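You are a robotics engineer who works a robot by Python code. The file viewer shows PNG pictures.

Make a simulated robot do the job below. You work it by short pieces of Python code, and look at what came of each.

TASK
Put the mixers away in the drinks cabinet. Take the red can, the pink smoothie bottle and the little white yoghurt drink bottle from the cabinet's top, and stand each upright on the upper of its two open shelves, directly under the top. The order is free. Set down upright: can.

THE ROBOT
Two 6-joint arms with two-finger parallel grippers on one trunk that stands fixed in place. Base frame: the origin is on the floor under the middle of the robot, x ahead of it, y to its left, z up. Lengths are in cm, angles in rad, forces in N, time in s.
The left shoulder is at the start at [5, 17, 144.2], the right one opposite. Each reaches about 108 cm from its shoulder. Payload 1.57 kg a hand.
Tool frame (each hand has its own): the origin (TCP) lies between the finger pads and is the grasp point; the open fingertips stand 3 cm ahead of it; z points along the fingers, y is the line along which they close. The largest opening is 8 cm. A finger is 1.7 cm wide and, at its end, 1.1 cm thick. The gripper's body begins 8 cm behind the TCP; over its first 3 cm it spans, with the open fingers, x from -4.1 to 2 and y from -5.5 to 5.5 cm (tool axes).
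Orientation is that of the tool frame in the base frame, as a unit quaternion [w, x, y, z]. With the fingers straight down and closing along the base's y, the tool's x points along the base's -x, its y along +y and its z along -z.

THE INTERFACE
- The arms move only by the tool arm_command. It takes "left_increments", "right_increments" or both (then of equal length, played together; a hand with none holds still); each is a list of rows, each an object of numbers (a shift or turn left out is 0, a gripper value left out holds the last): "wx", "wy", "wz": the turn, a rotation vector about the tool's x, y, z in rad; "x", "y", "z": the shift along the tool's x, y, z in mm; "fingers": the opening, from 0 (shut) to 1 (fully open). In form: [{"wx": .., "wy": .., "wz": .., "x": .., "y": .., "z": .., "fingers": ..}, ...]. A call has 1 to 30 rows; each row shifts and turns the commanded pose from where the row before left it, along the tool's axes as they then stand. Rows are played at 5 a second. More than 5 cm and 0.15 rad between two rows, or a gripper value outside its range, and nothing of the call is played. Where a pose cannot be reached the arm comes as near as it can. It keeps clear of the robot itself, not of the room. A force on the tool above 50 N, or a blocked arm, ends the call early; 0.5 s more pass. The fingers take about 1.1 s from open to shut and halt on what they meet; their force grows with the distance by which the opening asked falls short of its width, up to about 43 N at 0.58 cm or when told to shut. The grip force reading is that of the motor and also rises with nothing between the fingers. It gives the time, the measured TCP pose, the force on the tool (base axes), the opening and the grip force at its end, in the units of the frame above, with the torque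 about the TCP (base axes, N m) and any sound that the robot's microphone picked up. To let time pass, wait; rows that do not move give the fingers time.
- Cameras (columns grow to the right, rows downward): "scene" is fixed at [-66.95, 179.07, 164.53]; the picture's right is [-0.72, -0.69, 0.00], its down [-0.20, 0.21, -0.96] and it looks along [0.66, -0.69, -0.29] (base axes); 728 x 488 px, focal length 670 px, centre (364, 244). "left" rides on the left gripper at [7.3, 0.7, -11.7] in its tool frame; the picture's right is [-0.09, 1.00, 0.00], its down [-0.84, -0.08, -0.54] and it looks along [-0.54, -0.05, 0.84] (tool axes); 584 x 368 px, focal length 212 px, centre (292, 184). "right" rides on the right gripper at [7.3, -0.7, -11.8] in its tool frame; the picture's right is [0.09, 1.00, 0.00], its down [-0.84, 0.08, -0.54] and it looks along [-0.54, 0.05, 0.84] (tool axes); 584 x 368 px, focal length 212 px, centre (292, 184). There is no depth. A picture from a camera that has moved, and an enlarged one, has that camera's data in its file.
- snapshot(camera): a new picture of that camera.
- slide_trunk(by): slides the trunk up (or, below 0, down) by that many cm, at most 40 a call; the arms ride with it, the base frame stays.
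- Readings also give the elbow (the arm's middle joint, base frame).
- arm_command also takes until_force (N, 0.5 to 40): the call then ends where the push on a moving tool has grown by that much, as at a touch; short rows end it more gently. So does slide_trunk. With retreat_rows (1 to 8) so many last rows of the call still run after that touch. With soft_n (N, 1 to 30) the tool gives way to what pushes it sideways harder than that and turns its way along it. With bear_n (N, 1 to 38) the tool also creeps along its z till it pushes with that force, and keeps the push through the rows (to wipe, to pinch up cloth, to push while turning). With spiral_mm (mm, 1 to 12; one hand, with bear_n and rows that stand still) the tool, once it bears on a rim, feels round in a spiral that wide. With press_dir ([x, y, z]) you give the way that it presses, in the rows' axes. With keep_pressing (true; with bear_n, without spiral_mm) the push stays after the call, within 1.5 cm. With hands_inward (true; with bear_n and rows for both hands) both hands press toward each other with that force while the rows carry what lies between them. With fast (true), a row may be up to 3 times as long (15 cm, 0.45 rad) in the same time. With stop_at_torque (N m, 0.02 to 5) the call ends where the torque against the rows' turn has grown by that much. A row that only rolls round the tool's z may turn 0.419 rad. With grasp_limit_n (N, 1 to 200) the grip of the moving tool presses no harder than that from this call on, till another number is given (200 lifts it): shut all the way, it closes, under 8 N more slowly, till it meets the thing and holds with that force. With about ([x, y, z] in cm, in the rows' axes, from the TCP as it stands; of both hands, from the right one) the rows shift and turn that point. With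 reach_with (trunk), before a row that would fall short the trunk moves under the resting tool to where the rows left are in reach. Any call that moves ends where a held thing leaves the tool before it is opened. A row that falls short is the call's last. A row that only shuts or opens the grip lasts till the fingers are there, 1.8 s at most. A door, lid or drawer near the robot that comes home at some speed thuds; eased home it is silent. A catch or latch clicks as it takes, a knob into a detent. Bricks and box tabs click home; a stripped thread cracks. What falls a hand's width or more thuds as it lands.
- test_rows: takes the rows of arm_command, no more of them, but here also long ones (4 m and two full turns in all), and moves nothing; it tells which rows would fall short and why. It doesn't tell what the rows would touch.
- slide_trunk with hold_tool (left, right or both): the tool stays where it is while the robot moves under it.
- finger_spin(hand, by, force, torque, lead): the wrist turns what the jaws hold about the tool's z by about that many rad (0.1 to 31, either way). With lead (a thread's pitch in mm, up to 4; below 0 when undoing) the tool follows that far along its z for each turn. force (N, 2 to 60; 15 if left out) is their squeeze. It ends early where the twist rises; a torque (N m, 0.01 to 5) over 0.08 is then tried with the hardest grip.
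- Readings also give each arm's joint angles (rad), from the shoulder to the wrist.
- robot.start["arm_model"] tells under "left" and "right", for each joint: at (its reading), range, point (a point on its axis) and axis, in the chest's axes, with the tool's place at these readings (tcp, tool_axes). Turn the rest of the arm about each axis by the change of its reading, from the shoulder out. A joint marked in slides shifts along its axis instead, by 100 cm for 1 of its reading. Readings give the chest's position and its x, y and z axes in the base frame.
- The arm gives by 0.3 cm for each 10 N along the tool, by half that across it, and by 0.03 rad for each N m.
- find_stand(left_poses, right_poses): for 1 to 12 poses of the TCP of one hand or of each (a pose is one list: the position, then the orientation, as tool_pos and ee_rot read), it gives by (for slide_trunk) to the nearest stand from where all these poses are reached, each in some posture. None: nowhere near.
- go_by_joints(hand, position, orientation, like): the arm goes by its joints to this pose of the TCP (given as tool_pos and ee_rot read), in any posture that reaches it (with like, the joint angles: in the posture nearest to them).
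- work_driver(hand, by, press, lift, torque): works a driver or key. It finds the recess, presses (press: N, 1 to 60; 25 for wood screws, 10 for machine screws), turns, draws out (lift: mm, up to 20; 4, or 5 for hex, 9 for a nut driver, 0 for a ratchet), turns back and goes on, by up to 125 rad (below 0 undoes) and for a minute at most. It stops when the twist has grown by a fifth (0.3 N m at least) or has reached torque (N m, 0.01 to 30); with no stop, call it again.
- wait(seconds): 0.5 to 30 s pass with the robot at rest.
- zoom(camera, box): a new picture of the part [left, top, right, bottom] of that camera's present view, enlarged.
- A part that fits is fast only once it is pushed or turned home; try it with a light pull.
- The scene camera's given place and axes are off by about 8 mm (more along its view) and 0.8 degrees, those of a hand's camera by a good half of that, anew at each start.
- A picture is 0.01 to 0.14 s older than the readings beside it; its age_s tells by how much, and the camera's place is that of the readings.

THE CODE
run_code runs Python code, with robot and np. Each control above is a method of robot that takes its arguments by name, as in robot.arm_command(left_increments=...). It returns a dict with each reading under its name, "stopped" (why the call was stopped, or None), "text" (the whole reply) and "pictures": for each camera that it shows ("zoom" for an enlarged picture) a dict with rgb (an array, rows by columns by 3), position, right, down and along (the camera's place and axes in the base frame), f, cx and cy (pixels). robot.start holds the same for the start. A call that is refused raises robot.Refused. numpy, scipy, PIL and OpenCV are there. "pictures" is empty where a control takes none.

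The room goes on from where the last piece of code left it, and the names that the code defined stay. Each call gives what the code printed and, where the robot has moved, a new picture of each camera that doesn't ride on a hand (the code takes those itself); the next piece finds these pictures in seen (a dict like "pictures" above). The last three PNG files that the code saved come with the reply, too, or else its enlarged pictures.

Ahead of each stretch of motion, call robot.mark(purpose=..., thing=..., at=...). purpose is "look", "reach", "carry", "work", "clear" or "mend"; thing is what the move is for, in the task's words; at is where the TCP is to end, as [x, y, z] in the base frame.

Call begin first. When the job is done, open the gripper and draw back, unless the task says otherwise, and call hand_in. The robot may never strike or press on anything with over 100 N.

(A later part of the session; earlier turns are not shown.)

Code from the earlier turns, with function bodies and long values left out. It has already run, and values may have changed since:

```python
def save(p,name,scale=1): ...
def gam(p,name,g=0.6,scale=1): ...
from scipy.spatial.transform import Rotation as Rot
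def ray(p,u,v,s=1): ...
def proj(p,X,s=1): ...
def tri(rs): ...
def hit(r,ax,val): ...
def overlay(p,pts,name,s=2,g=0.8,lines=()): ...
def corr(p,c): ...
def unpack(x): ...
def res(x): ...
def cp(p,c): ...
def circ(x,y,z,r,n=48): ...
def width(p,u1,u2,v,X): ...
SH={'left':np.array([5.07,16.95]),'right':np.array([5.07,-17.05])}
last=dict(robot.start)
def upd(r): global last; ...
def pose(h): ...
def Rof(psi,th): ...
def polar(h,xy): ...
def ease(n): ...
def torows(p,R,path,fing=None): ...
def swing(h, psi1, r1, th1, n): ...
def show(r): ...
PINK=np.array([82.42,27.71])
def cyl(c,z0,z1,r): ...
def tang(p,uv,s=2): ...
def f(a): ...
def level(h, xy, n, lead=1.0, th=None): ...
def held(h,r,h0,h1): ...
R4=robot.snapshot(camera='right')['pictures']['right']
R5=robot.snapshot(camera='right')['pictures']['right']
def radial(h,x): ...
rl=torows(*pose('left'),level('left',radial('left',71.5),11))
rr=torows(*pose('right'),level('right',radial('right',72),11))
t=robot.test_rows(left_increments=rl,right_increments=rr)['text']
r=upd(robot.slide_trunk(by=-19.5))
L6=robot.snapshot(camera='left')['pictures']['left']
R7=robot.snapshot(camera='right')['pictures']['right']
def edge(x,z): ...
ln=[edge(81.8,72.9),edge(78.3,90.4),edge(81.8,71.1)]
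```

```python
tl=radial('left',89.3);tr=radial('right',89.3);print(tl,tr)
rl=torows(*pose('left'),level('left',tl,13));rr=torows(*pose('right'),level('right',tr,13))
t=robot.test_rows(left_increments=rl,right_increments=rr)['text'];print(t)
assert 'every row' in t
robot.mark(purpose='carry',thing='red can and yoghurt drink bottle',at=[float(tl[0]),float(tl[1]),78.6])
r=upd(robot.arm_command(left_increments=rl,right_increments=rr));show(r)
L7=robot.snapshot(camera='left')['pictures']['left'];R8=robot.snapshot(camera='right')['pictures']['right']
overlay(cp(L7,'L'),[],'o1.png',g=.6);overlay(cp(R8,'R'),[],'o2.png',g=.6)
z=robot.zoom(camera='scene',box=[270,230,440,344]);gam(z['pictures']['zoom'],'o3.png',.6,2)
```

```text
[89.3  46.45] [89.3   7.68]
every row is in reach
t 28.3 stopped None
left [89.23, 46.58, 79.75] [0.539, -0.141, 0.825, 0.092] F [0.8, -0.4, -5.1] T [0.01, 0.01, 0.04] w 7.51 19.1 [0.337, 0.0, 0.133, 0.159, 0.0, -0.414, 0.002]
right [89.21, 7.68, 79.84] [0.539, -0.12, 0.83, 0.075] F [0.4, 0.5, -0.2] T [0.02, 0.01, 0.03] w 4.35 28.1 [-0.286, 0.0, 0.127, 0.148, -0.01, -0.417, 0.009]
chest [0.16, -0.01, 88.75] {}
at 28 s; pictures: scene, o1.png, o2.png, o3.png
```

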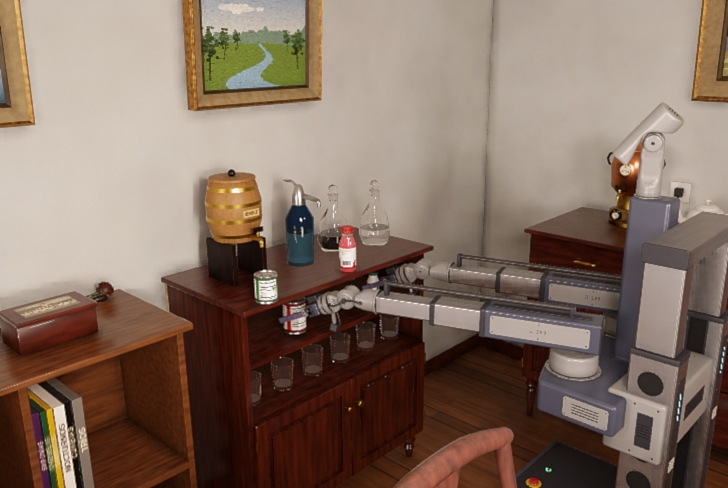

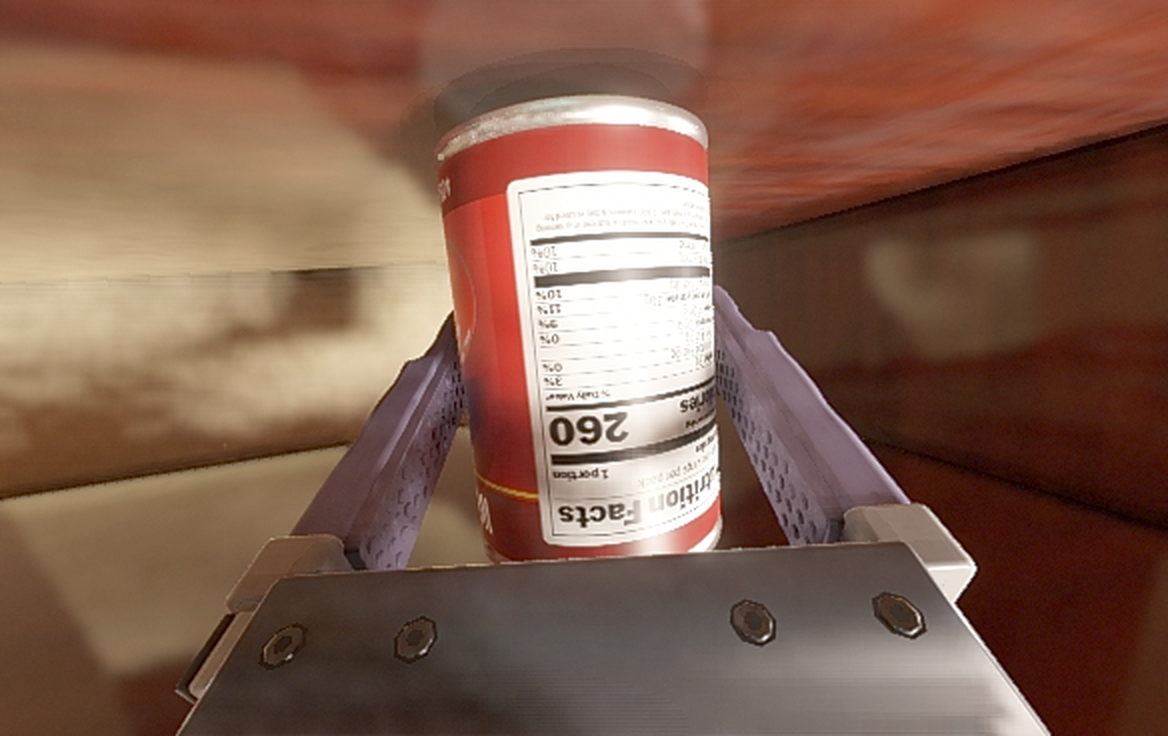

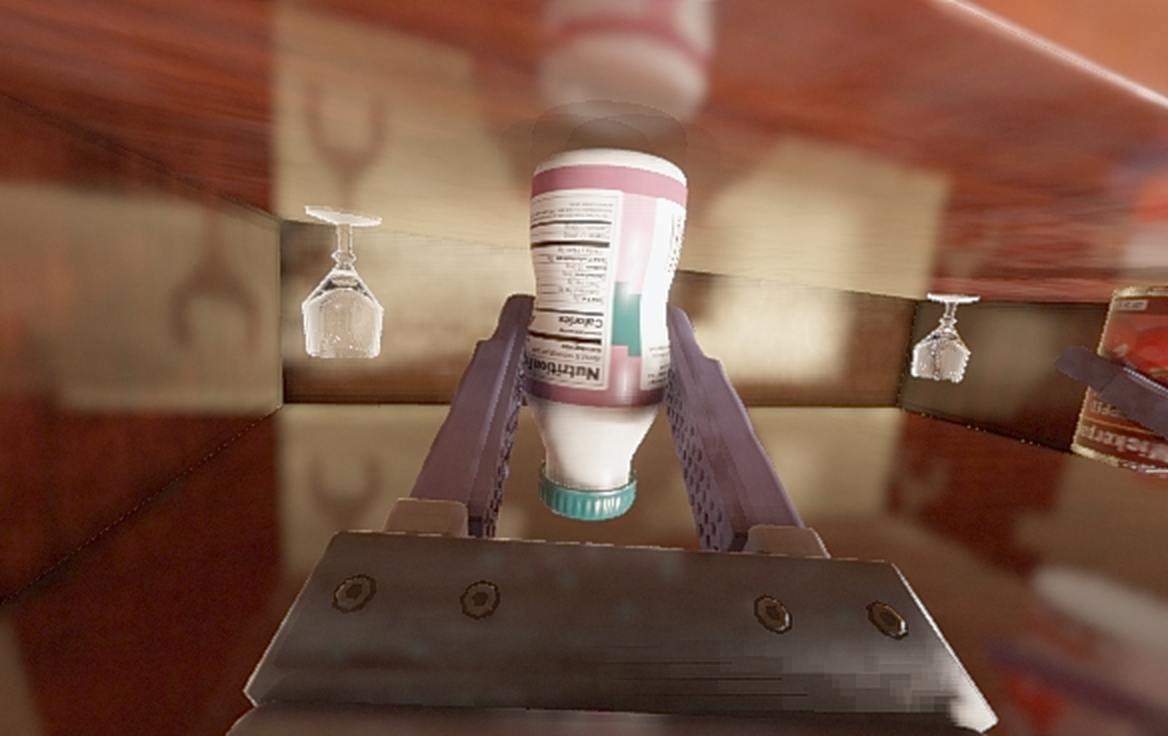

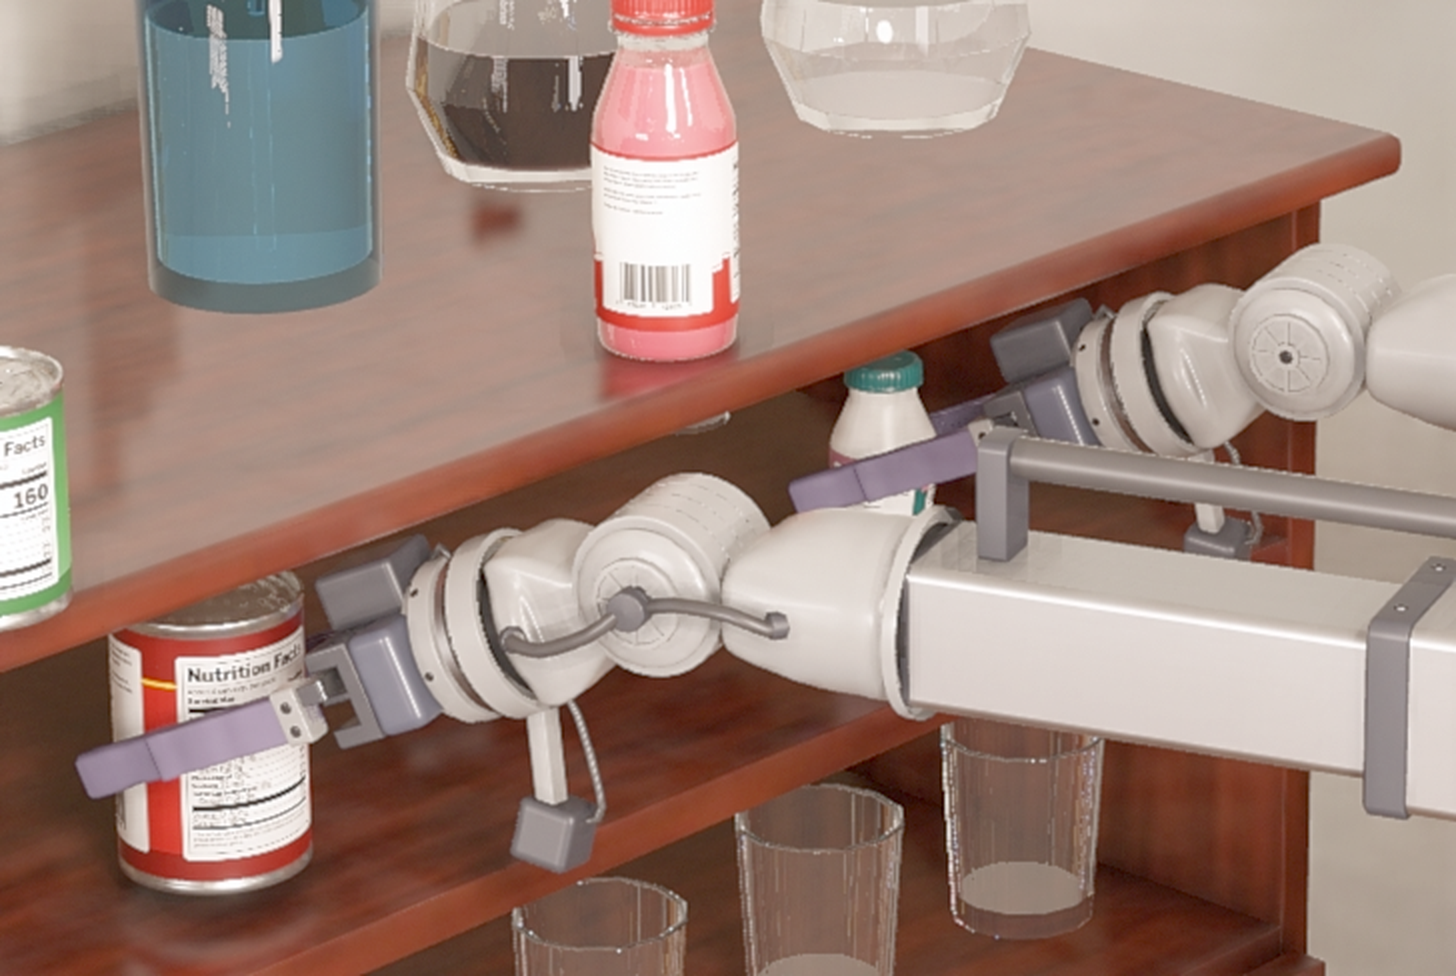

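```python
r=upd(robot.slide_trunk(by=-1.6,until_force=3));show(r)
L8=robot.snapshot(camera='left')['pictures']['left'];R9=robot.snapshot(camera='right')['pictures']['right']
overlay(cp(L8,'L'),[],'o1.png',g=.7);overlay(cp(R9,'R'),[],'o2.png',g=.7)
```

```text
t 29.8 stopped the force on the tool changed by as much as was asked; the commanded pose is now the measured one
left [89.3, 46.47, 78.89] [0.538, -0.141, 0.826, 0.091] F [0.0, 0.2, -4.7] T [-0.02, -0.04, 0.01] w 7.51 19.6 [0.337, 0.0, 0.133, 0.159, 0.0, -0.414, 0.002]
right [89.34, 7.75, 78.87] [0.54, -0.12, 0.83, 0.075] F [0.1, -0.1, -1.0] T [-0.02, 0.03, 0.03] w 4.38 27.8 [-0.286, 0.0, 0.127, 0.148, -0.01, -0.415, 0.007]
chest [0.22, 0.08, 87.87] {}
at 30 s; pictures: scene, o1.png, o2.png
```

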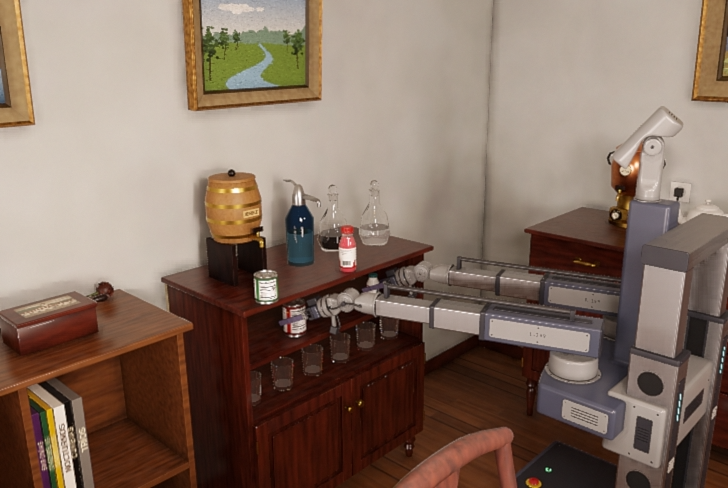

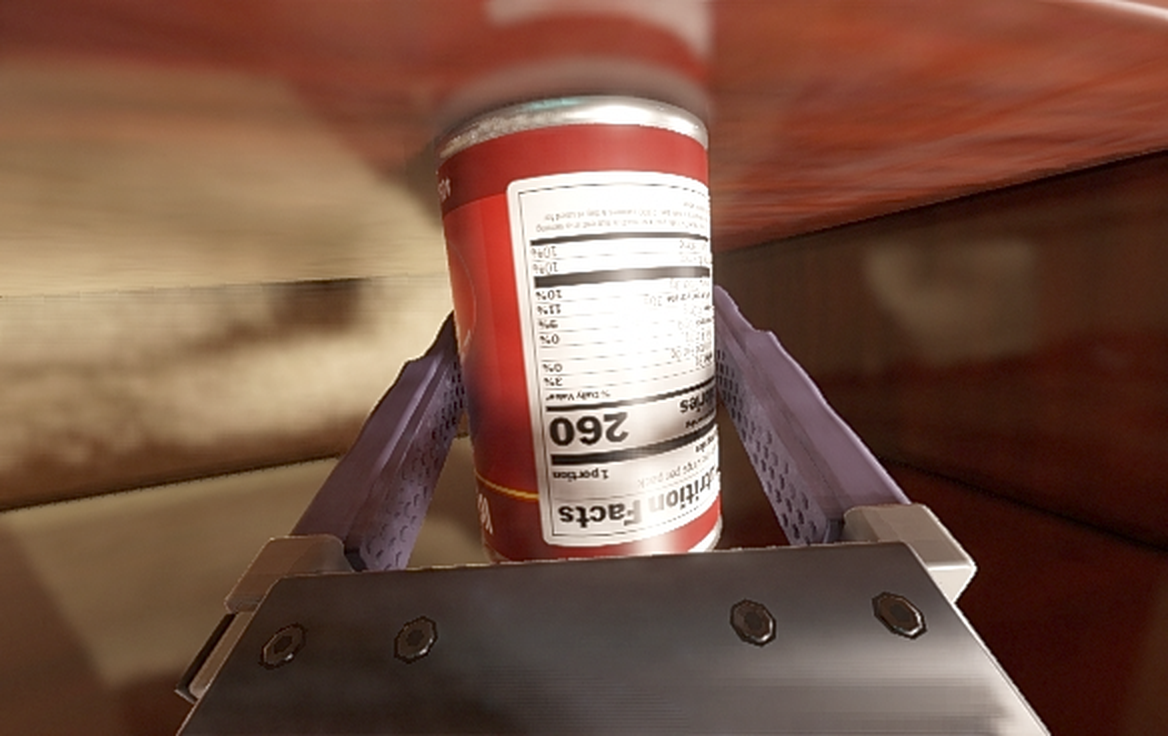

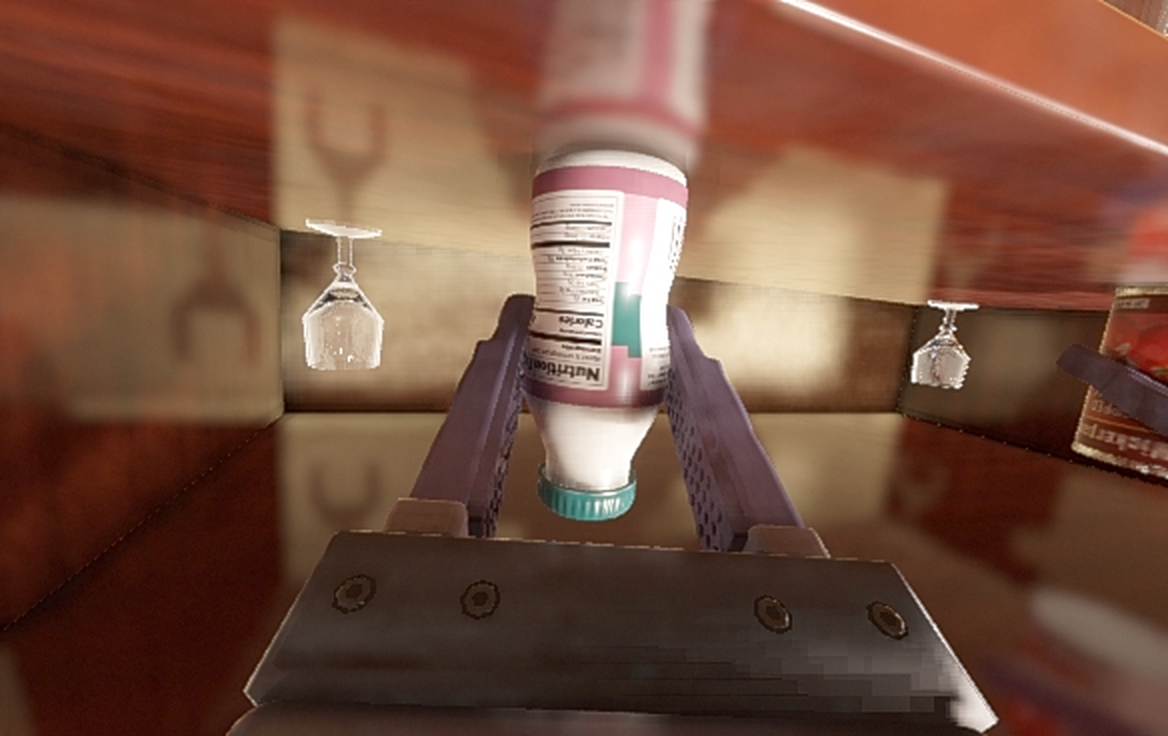

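```python
r=upd(robot.slide_trunk(by=-0.15));show(r)
```

```text
t 30.3 stopped None
left [89.33, 46.49, 78.86] [0.537, -0.141, 0.827, 0.091] F [0.6, 0.4, -3.6] T [0.01, -0.03, 0.0] w 7.51 19.5 [0.337, 0.0, 0.133, 0.159, 0.0, -0.417, 0.002]
right [89.35, 7.76, 78.86] [0.539, -0.118, 0.83, 0.075] F [0.3, -0.6, 2.2] T [0.05, -0.02, -0.02] w 4.38 28.2 [-0.286, 0.0, 0.127, 0.15, -0.009, -0.417, 0.007]
chest [0.21, 0.08, 87.89] {}
at 30 s; pictures: scene
```

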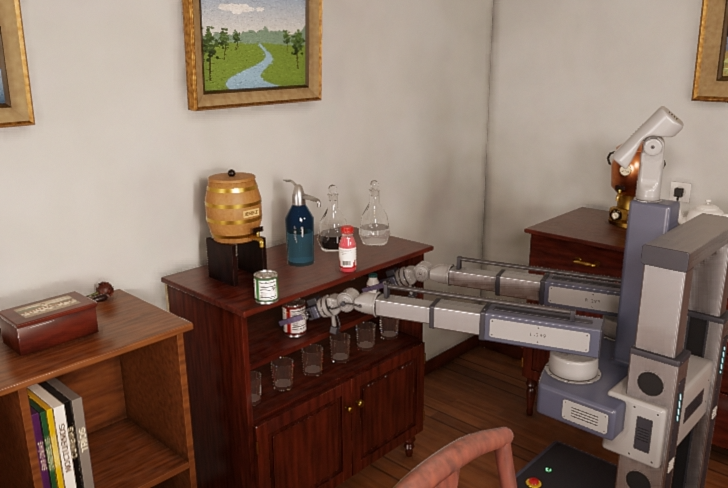

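```python
ZSET=78.85
robot.mark(purpose='clear',thing='red can and yoghurt drink bottle',at=[71.5,26.2,78.9])
r=upd(robot.arm_command(left_increments=[{'fingers':1}],right_increments=[{'fingers':0.9}]));show(r)
L9=robot.snapshot(camera='left')['pictures']['left'];R10=robot.snapshot(camera='right')['pictures']['right']
overlay(cp(L9,'L'),[],'o1.png',g=.7,lines=held('left',3.76,-5.7,5.1));overlay(cp(R10,'R'),[],'o2.png',g=.7)
```

```text
t 31.3 stopped None
left [89.28, 46.54, 78.8] [0.535, -0.141, 0.828, 0.09] F [-0.2, 0.4, -0.1] T [0.01, 0.0, 0.01] w 7.95 0.1 [0.337, 0.0, 0.133, 0.159, 0.0, -0.421, 0.002]
right [89.26, 7.71, 78.67] [0.537, -0.119, 0.832, 0.074] F [0.5, 1.1, -0.1] T [0.01, -0.03, -0.04] w 7.19 0.1 [-0.286, 0.0, 0.127, 0.15, -0.009, -0.422, 0.005]
chest [0.19, 0.06, 87.89] {}
at 31 s; pictures: scene, o1.png, o2.png
```

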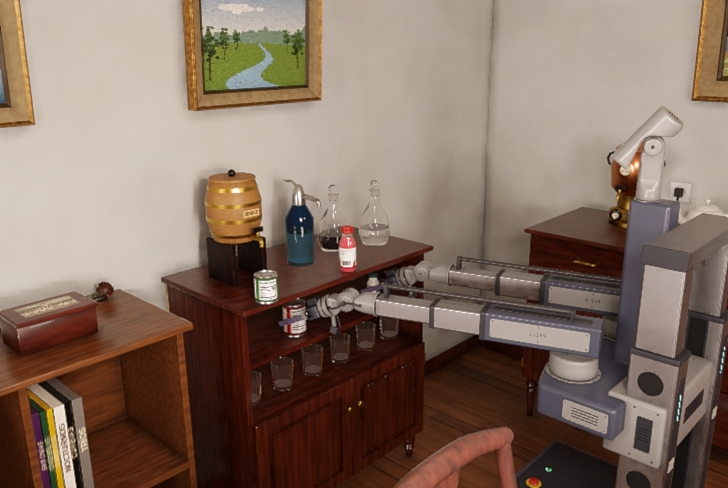

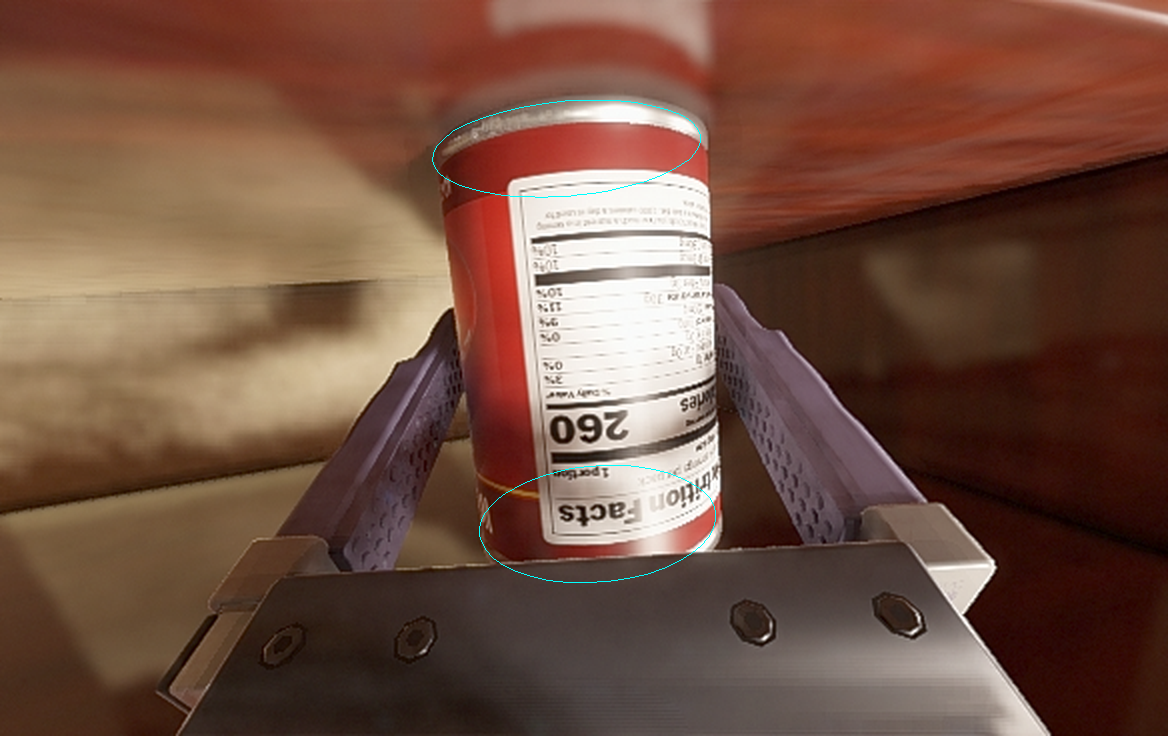

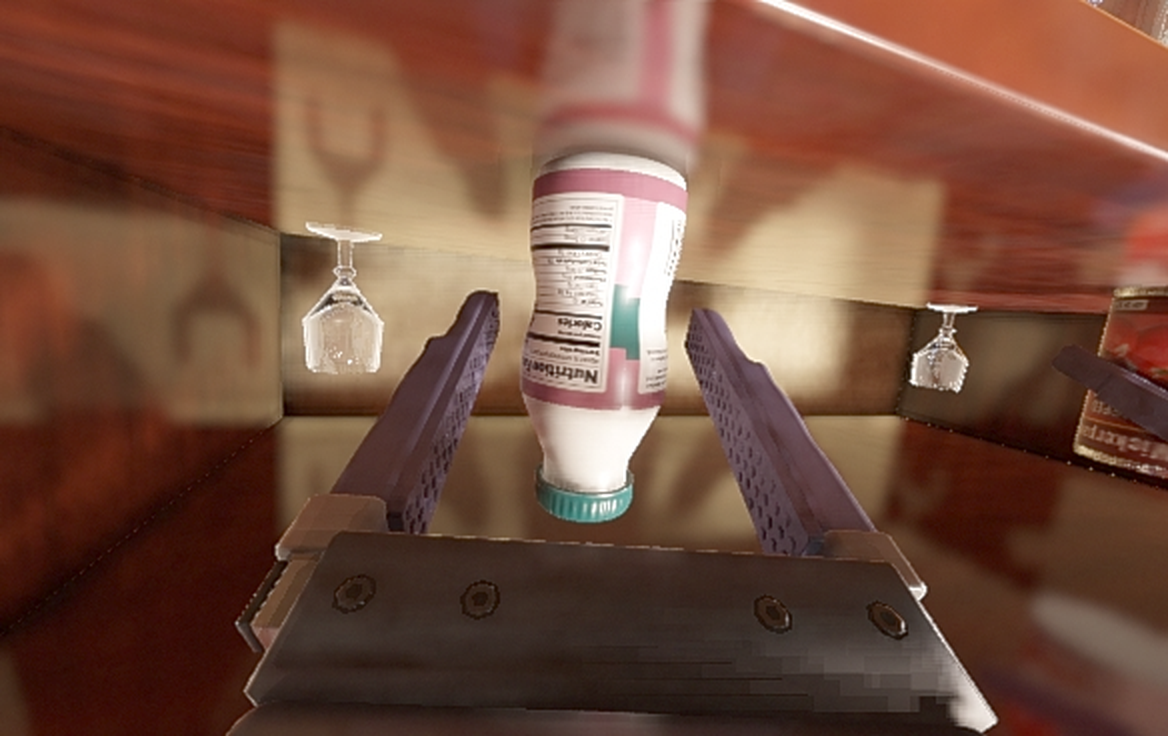

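```python
def back_and_yaw(h,psi1,r1,n,nr,i0):
    p,R=pose(h);psi0,r0=polar(h,p);path=[]
    sr=np.r_[ease(nr),np.ones(n-nr)];sp=np.r_[np.zeros(i0),ease(n-i0)]
    for a,b in zip(sr,sp):
        psi=psi0+b*(psi1-psi0);r=r0+a*(r1-r0)
        path.append((np.r_[SH[h]+r*np.array([np.cos(psi),np.sin(psi)]),p[2]],Rot.from_rotvec([0,0,psi-psi0])*R))
    return path
pp,rp=polar('left',PINK)
pl=back_and_yaw('left',pp,rp-11,16,14,7)
psr,_=polar('right',pose('right')[0])
pr=back_and_yaw('right',psr,67.5,16,14,7)
print(pl[6][0],pl[-1][0],pr[-1][0])
rl=torows(*pose('left'),pl);rr=torows(*pose('right'),pr)
t=robot.test_rows(left_increments=rl,right_increments=rr)['text'];print(t)
assert 'every row' in t
r=upd(robot.arm_command(left_increments=rl,right_increments=rr));show(r)
assert r['stopped'] is None and r['left_tool_pos'][0]<72.5 and r['right_tool_pos'][0]<72
L10=robot.snapshot(camera='left')['pictures']['left']
robot.mark(purpose='reach',thing='pink smoothie bottle',at=[82.4,27.8,97.8])
r=upd(robot.slide_trunk(by=19.0));show(r)
L11=robot.snapshot(camera='left')['pictures']['left']
ZL11=robot.zoom(camera='left',box=[160,80,430,290])['pictures']['zoom']
overlay(cp(L10,'L'),[],'o1.png',g=.7,lines=[edge(81.8,73.1),edge(78.3,90.4)]);overlay(cp(ZL11,'L'),[],'o2.png',g=.8,s=3,lines=cyl(PINK,92.15,100,2.78)+[circ(*PINK,107.26,1.95)])
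```

```text
[78.83 42.87 78.8 ] [71.52 26.19 78.8 ] [69.83  1.99 78.67]
every row is in reach
t 35.2 stopped None
left [71.47, 26.12, 78.77] [0.543, -0.058, 0.837, 0.04] F [0.5, -0.4, -0.4] T [0.02, -0.02, 0.0] w 7.95 0.0 [0.133, 0.0, 0.023, 0.047, -0.023, -0.419, 0.021]
right [69.87, 2.04, 78.78] [0.539, -0.119, 0.83, 0.075] F [-0.3, 0.0, 0.5] T [0.0, 0.01, 0.0] w 7.19 0.1 [-0.286, 0.0, 0.026, 0.047, -0.009, -0.419, 0.007]
chest [-0.04, 0.0, 87.69] {}
t 37.9 stopped None
left [71.52, 26.18, 97.82] [0.544, -0.058, 0.836, 0.039] F [-0.6, -0.2, 0.0] T [0.01, 0.01, 0.01] w 7.95 0.0 [0.134, 0.0, 0.023, 0.047, -0.019, -0.417, 0.017]
right [69.94, 2.14, 97.77] [0.539, -0.119, 0.83, 0.076] F [0.5, -0.2, 0.0] T [0.0, 0.0, -0.03] w 7.19 0.1 [-0.286, 0.0, 0.028, 0.047, -0.01, -0.419, 0.009]
chest [-0.01, -0.03, 106.7] {}
at 38 s; pictures: scene, o1.png, o2.png
```

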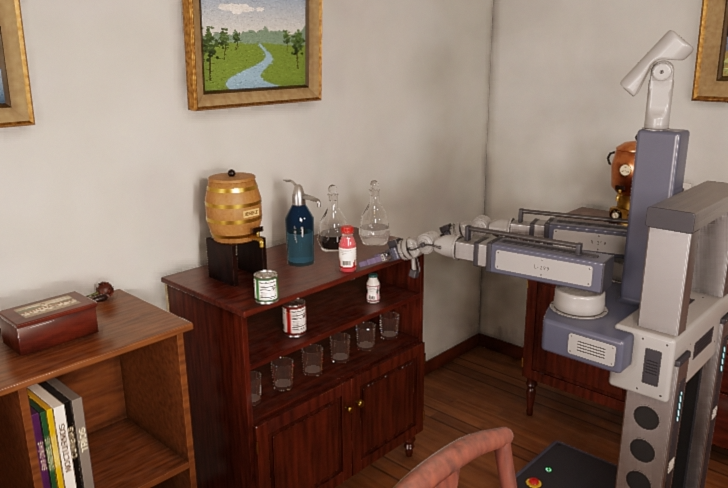

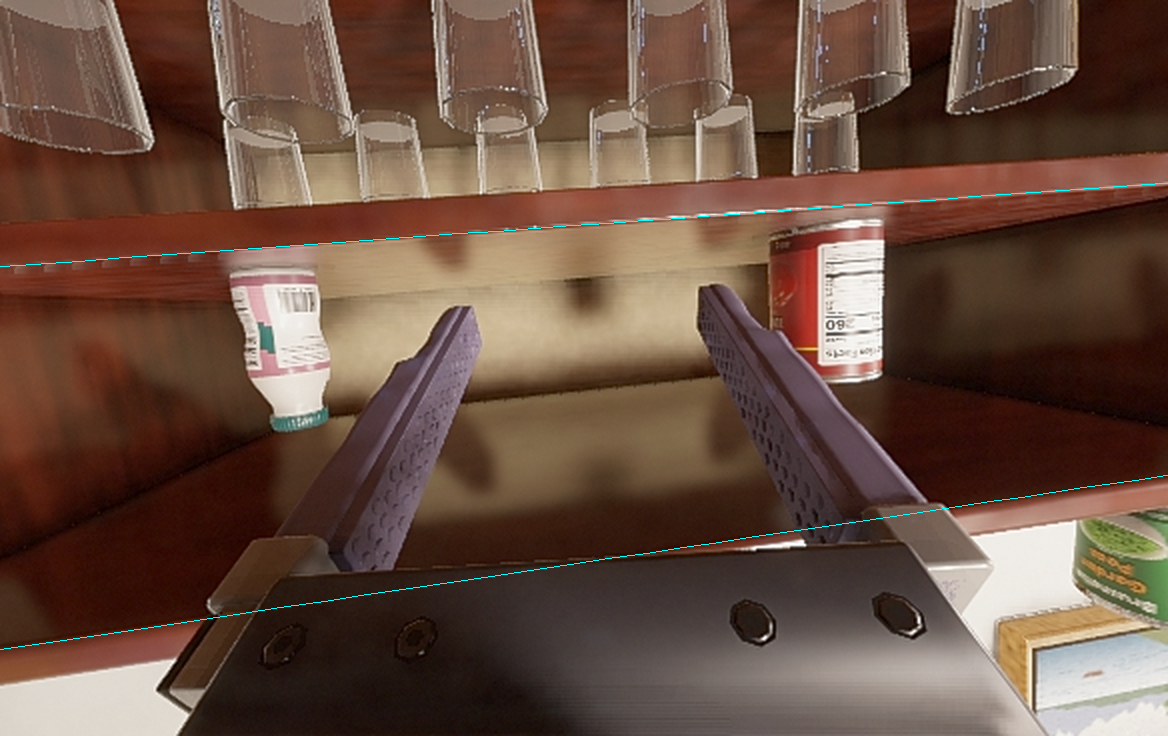

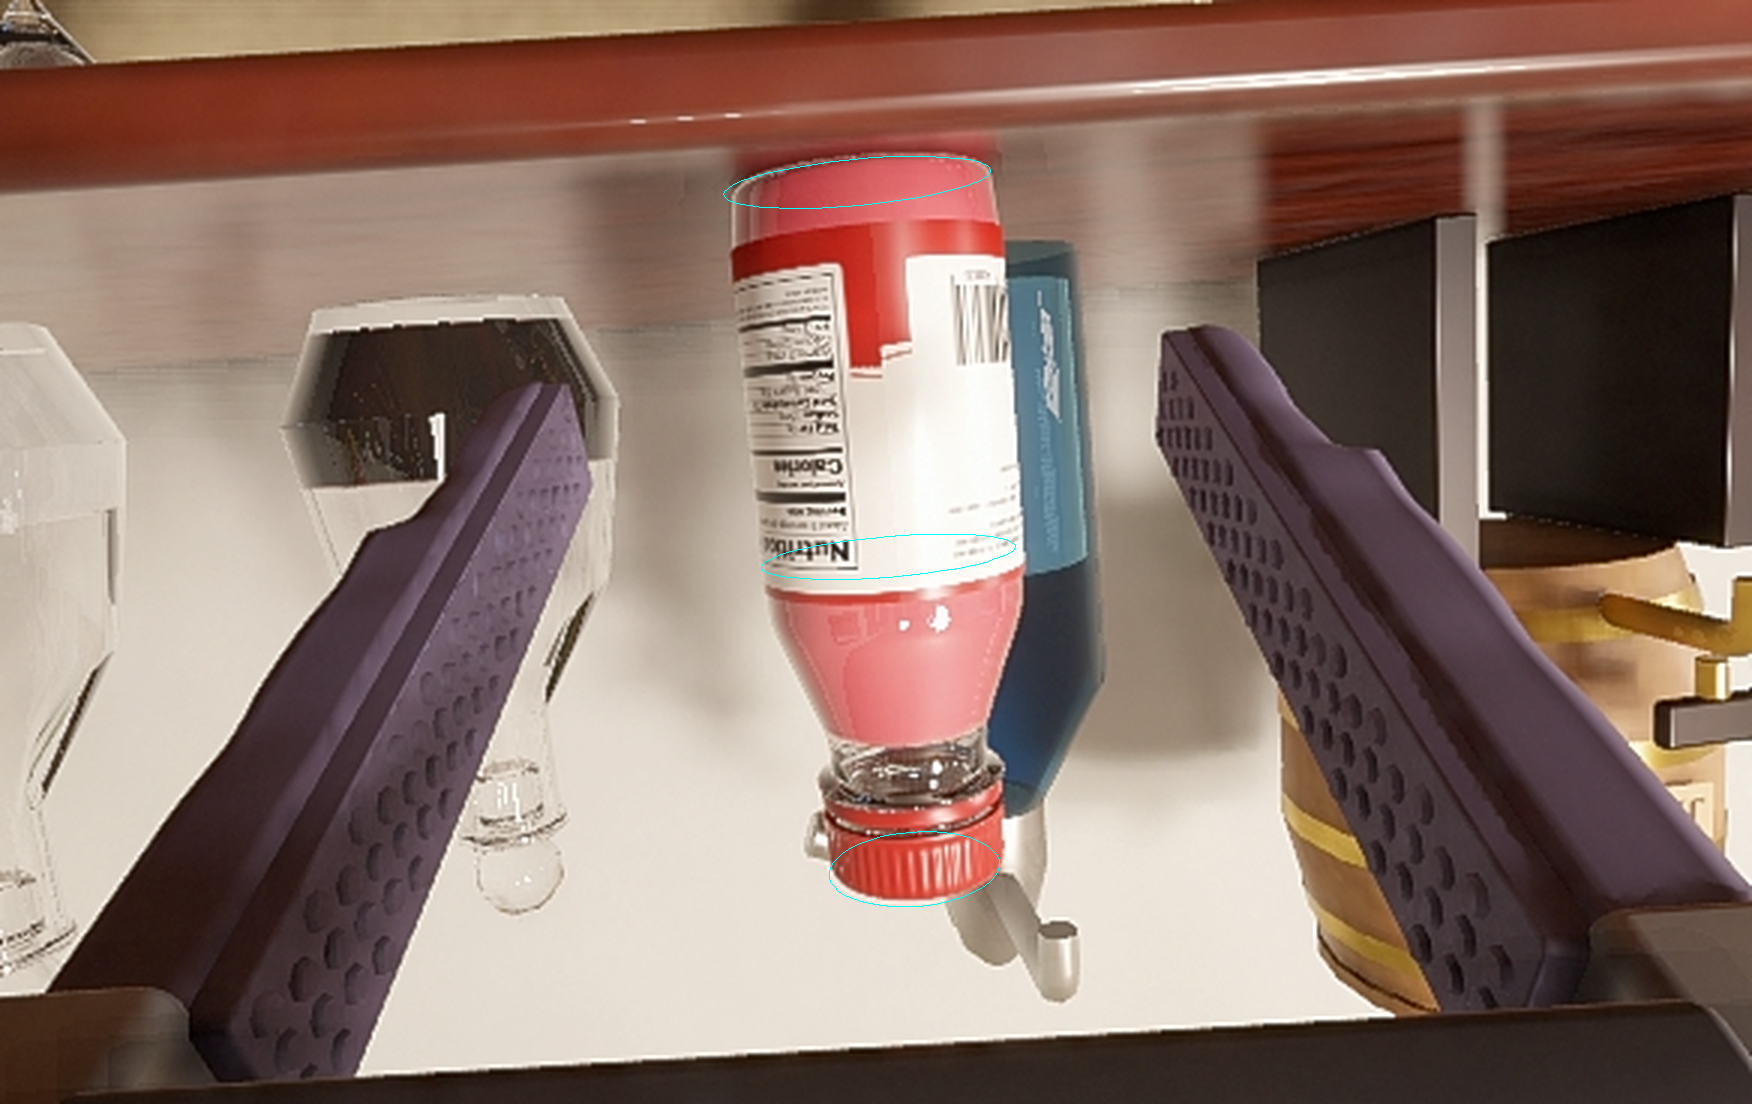

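```python
PINK=np.array([82.4,27.82])
rl=torows(*pose('left'),level('left',PINK,9,3))
t=robot.test_rows(left_increments=rl)['text'];print(t)
assert 'every row' in t
r=upd(robot.arm_command(left_increments=rl));show(r)
L12=robot.snapshot(camera='left')['pictures']['left']
assert r['stopped'] is None
r=upd(robot.arm_command(left_increments=[{'fingers':5.05/8}],grasp_limit_n=200));show(r)
L13=robot.snapshot(camera='left')['pictures']['left']
overlay(cp(L12,'L'),[],'o1.png',lines=held('left',2.78,-5.7,2.2));overlay(cp(L13,'L'),[],'o2.png',lines=held('left',2.78,-5.7,2.2))
```

```text
every row is in reach
t 40.4 stopped None
left [82.55, 27.74, 97.71] [0.544, -0.058, 0.836, 0.039] F [0.7, -0.3, -0.8] T [0.03, 0.0, 0.04] w 7.95 0.0 [0.136, 0.0, 0.079, 0.101, -0.017, -0.417, 0.014]
right [69.95, 2.14, 97.78] [0.539, -0.119, 0.83, 0.076] F [0.3, 0.3, -0.2] T [0.02, 0.0, -0.01] w 7.19 0.0 [-0.286, 0.0, 0.028, 0.047, -0.01, -0.417, 0.009]
chest [-0.0, -0.03, 106.7] {}
t 41.7 stopped None
left [82.52, 27.72, 97.72] [0.543, -0.06, 0.837, 0.04] F [1.4, 1.1, 0.2] T [-0.01, -0.03, 0.0] w 5.54 34.1 [0.136, 0.0, 0.08, 0.103, -0.014, -0.421, 0.014]
right [69.96, 2.15, 97.77] [0.539, -0.119, 0.83, 0.075] F [0.2, 0.7, -0.4] T [-0.01, -0.02, -0.02] w 7.19 0.0 [-0.286, 0.0, 0.028, 0.047, -0.01, -0.417, 0.009]
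chest [0.01, -0.02, 106.7] {}
at 42 s; pictures: scene, o1.png, o2.png
```

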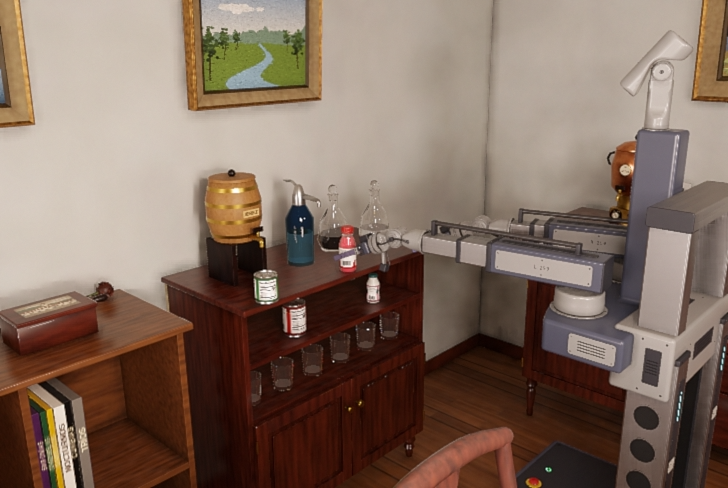

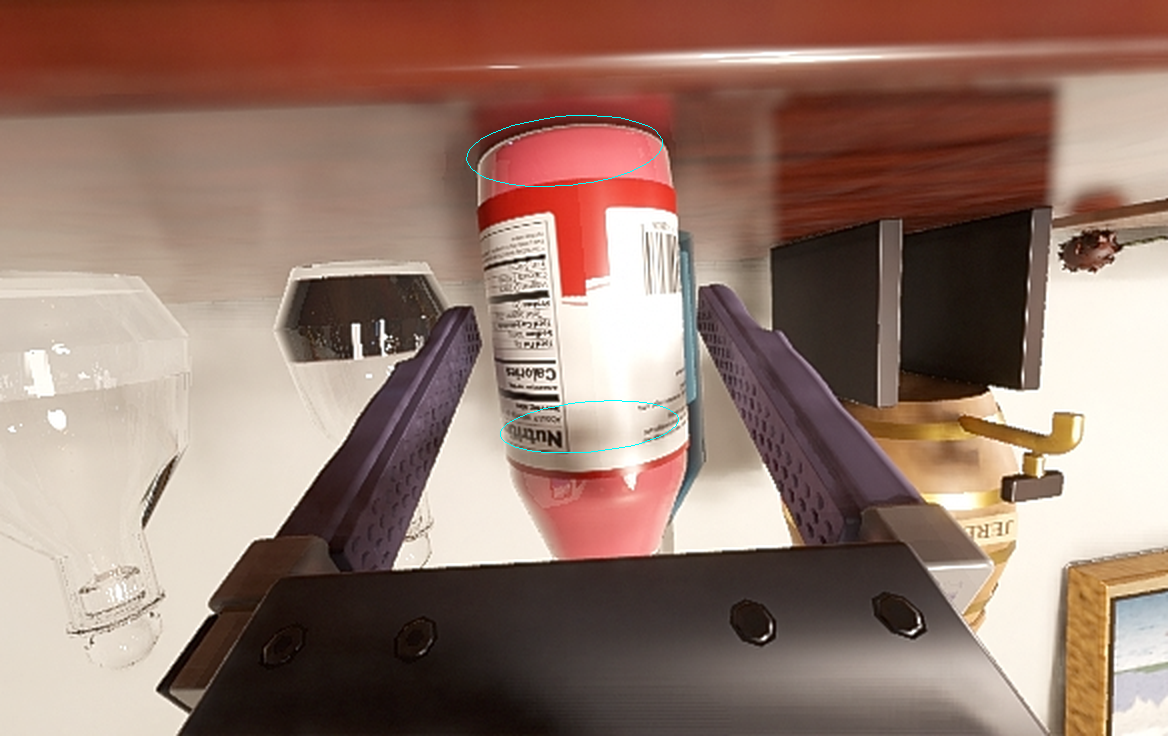

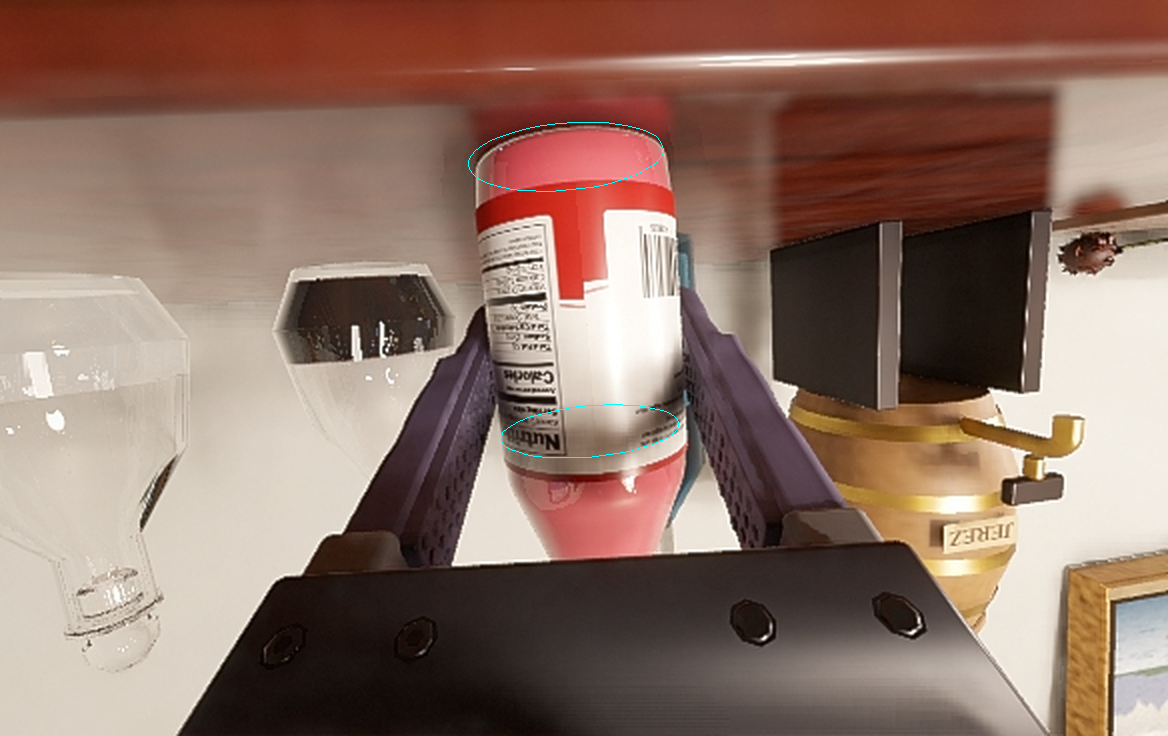

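```python
ZG=last['left_tool_pos'][2]
tp=radial('left',89.3)
robot.mark(purpose='carry',thing='pink smoothie bottle',at=[float(tp[0]),float(tp[1]),78.7])
r=upd(robot.slide_trunk(by=1.3));show(r)
assert r['left_gripper_force']>20 and r['left_ft_force'][2]<-1.2
rl=torows(*pose('left'),level('left',radial('left',72.5),8))
r=upd(robot.arm_command(left_increments=rl));show(r)
assert r['stopped'] is None and r['left_tool_pos'][0]<73 and r['left_gripper_force']>20
r=upd(robot.slide_trunk(by=-19.3));show(r)
L14=robot.snapshot(camera='left')['pictures']['left'];R14=robot.snapshot(camera='right')['pictures']['right']
ln=held('left',2.78,-5.6,2.2)+held('left',1.95,9.45,9.45)+[edge(81.8,73.1),edge(78.3,90.3)]
overlay(cp(L14,'L'),[],'o1.png',g=.7,lines=ln);overlay(cp(R14,'R'),[],'o2.png',g=.7,lines=ln)
z=robot.zoom(camera='scene',box=[300,235,430,322])['pictures']['zoom'];overlay(cp(z,'S'),[],'o3.png',g=.7,lines=ln)
```

```text
t 42.7 stopped None
left [82.63, 27.7, 99.01] [0.543, -0.059, 0.837, 0.039] F [0.5, 0.1, -2.6] T [-0.01, -0.01, -0.01] w 5.54 34.1 [0.136, 0.0, 0.08, 0.103, -0.014, -0.421, 0.014]
right [69.86, 2.26, 99.14] [0.539, -0.119, 0.831, 0.076] F [0.0, -0.4, 0.6] T [-0.03, -0.03, -0.01] w 7.19 0.0 [-0.286, 0.0, 0.028, 0.047, -0.009, -0.419, 0.007]
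chest [0.09, 0.09, 108.14] {}
t 44.6 stopped None
left [72.38, 26.27, 99.09] [0.543, -0.058, 0.837, 0.038] F [0.0, -0.3, -2.6] T [0.01, 0.02, 0.02] w 5.54 34.2 [0.136, 0.0, 0.028, 0.051, -0.014, -0.422, 0.012]
right [69.84, 2.27, 99.14] [0.539, -0.119, 0.831, 0.076] F [-0.2, 0.4, -0.9] T [0.01, 0.01, 0.0] w 7.19 0.0 [-0.286, 0.0, 0.028, 0.047, -0.009, -0.421, 0.007]
chest [0.08, 0.09, 108.14] {}
t 47.3 stopped None
left [72.34, 26.44, 79.74] [0.542, -0.058, 0.838, 0.038] F [-0.5, -0.3, -2.4] T [0.01, 0.03, 0.0] w 5.54 33.9 [0.136, 0.0, 0.028, 0.051, -0.014, -0.422, 0.014]
right [69.93, 1.97, 79.83] [0.539, -0.119, 0.831, 0.076] F [-0.7, 0.0, 0.4] T [-0.02, -0.02, 0.01] w 7.19 0.0 [-0.286, 0.0, 0.028, 0.047, -0.009, -0.421, 0.007]
chest [0.01, 0.04, 88.73] {}
at 47 s; pictures: scene, o1.png, o2.png, o3.png
```

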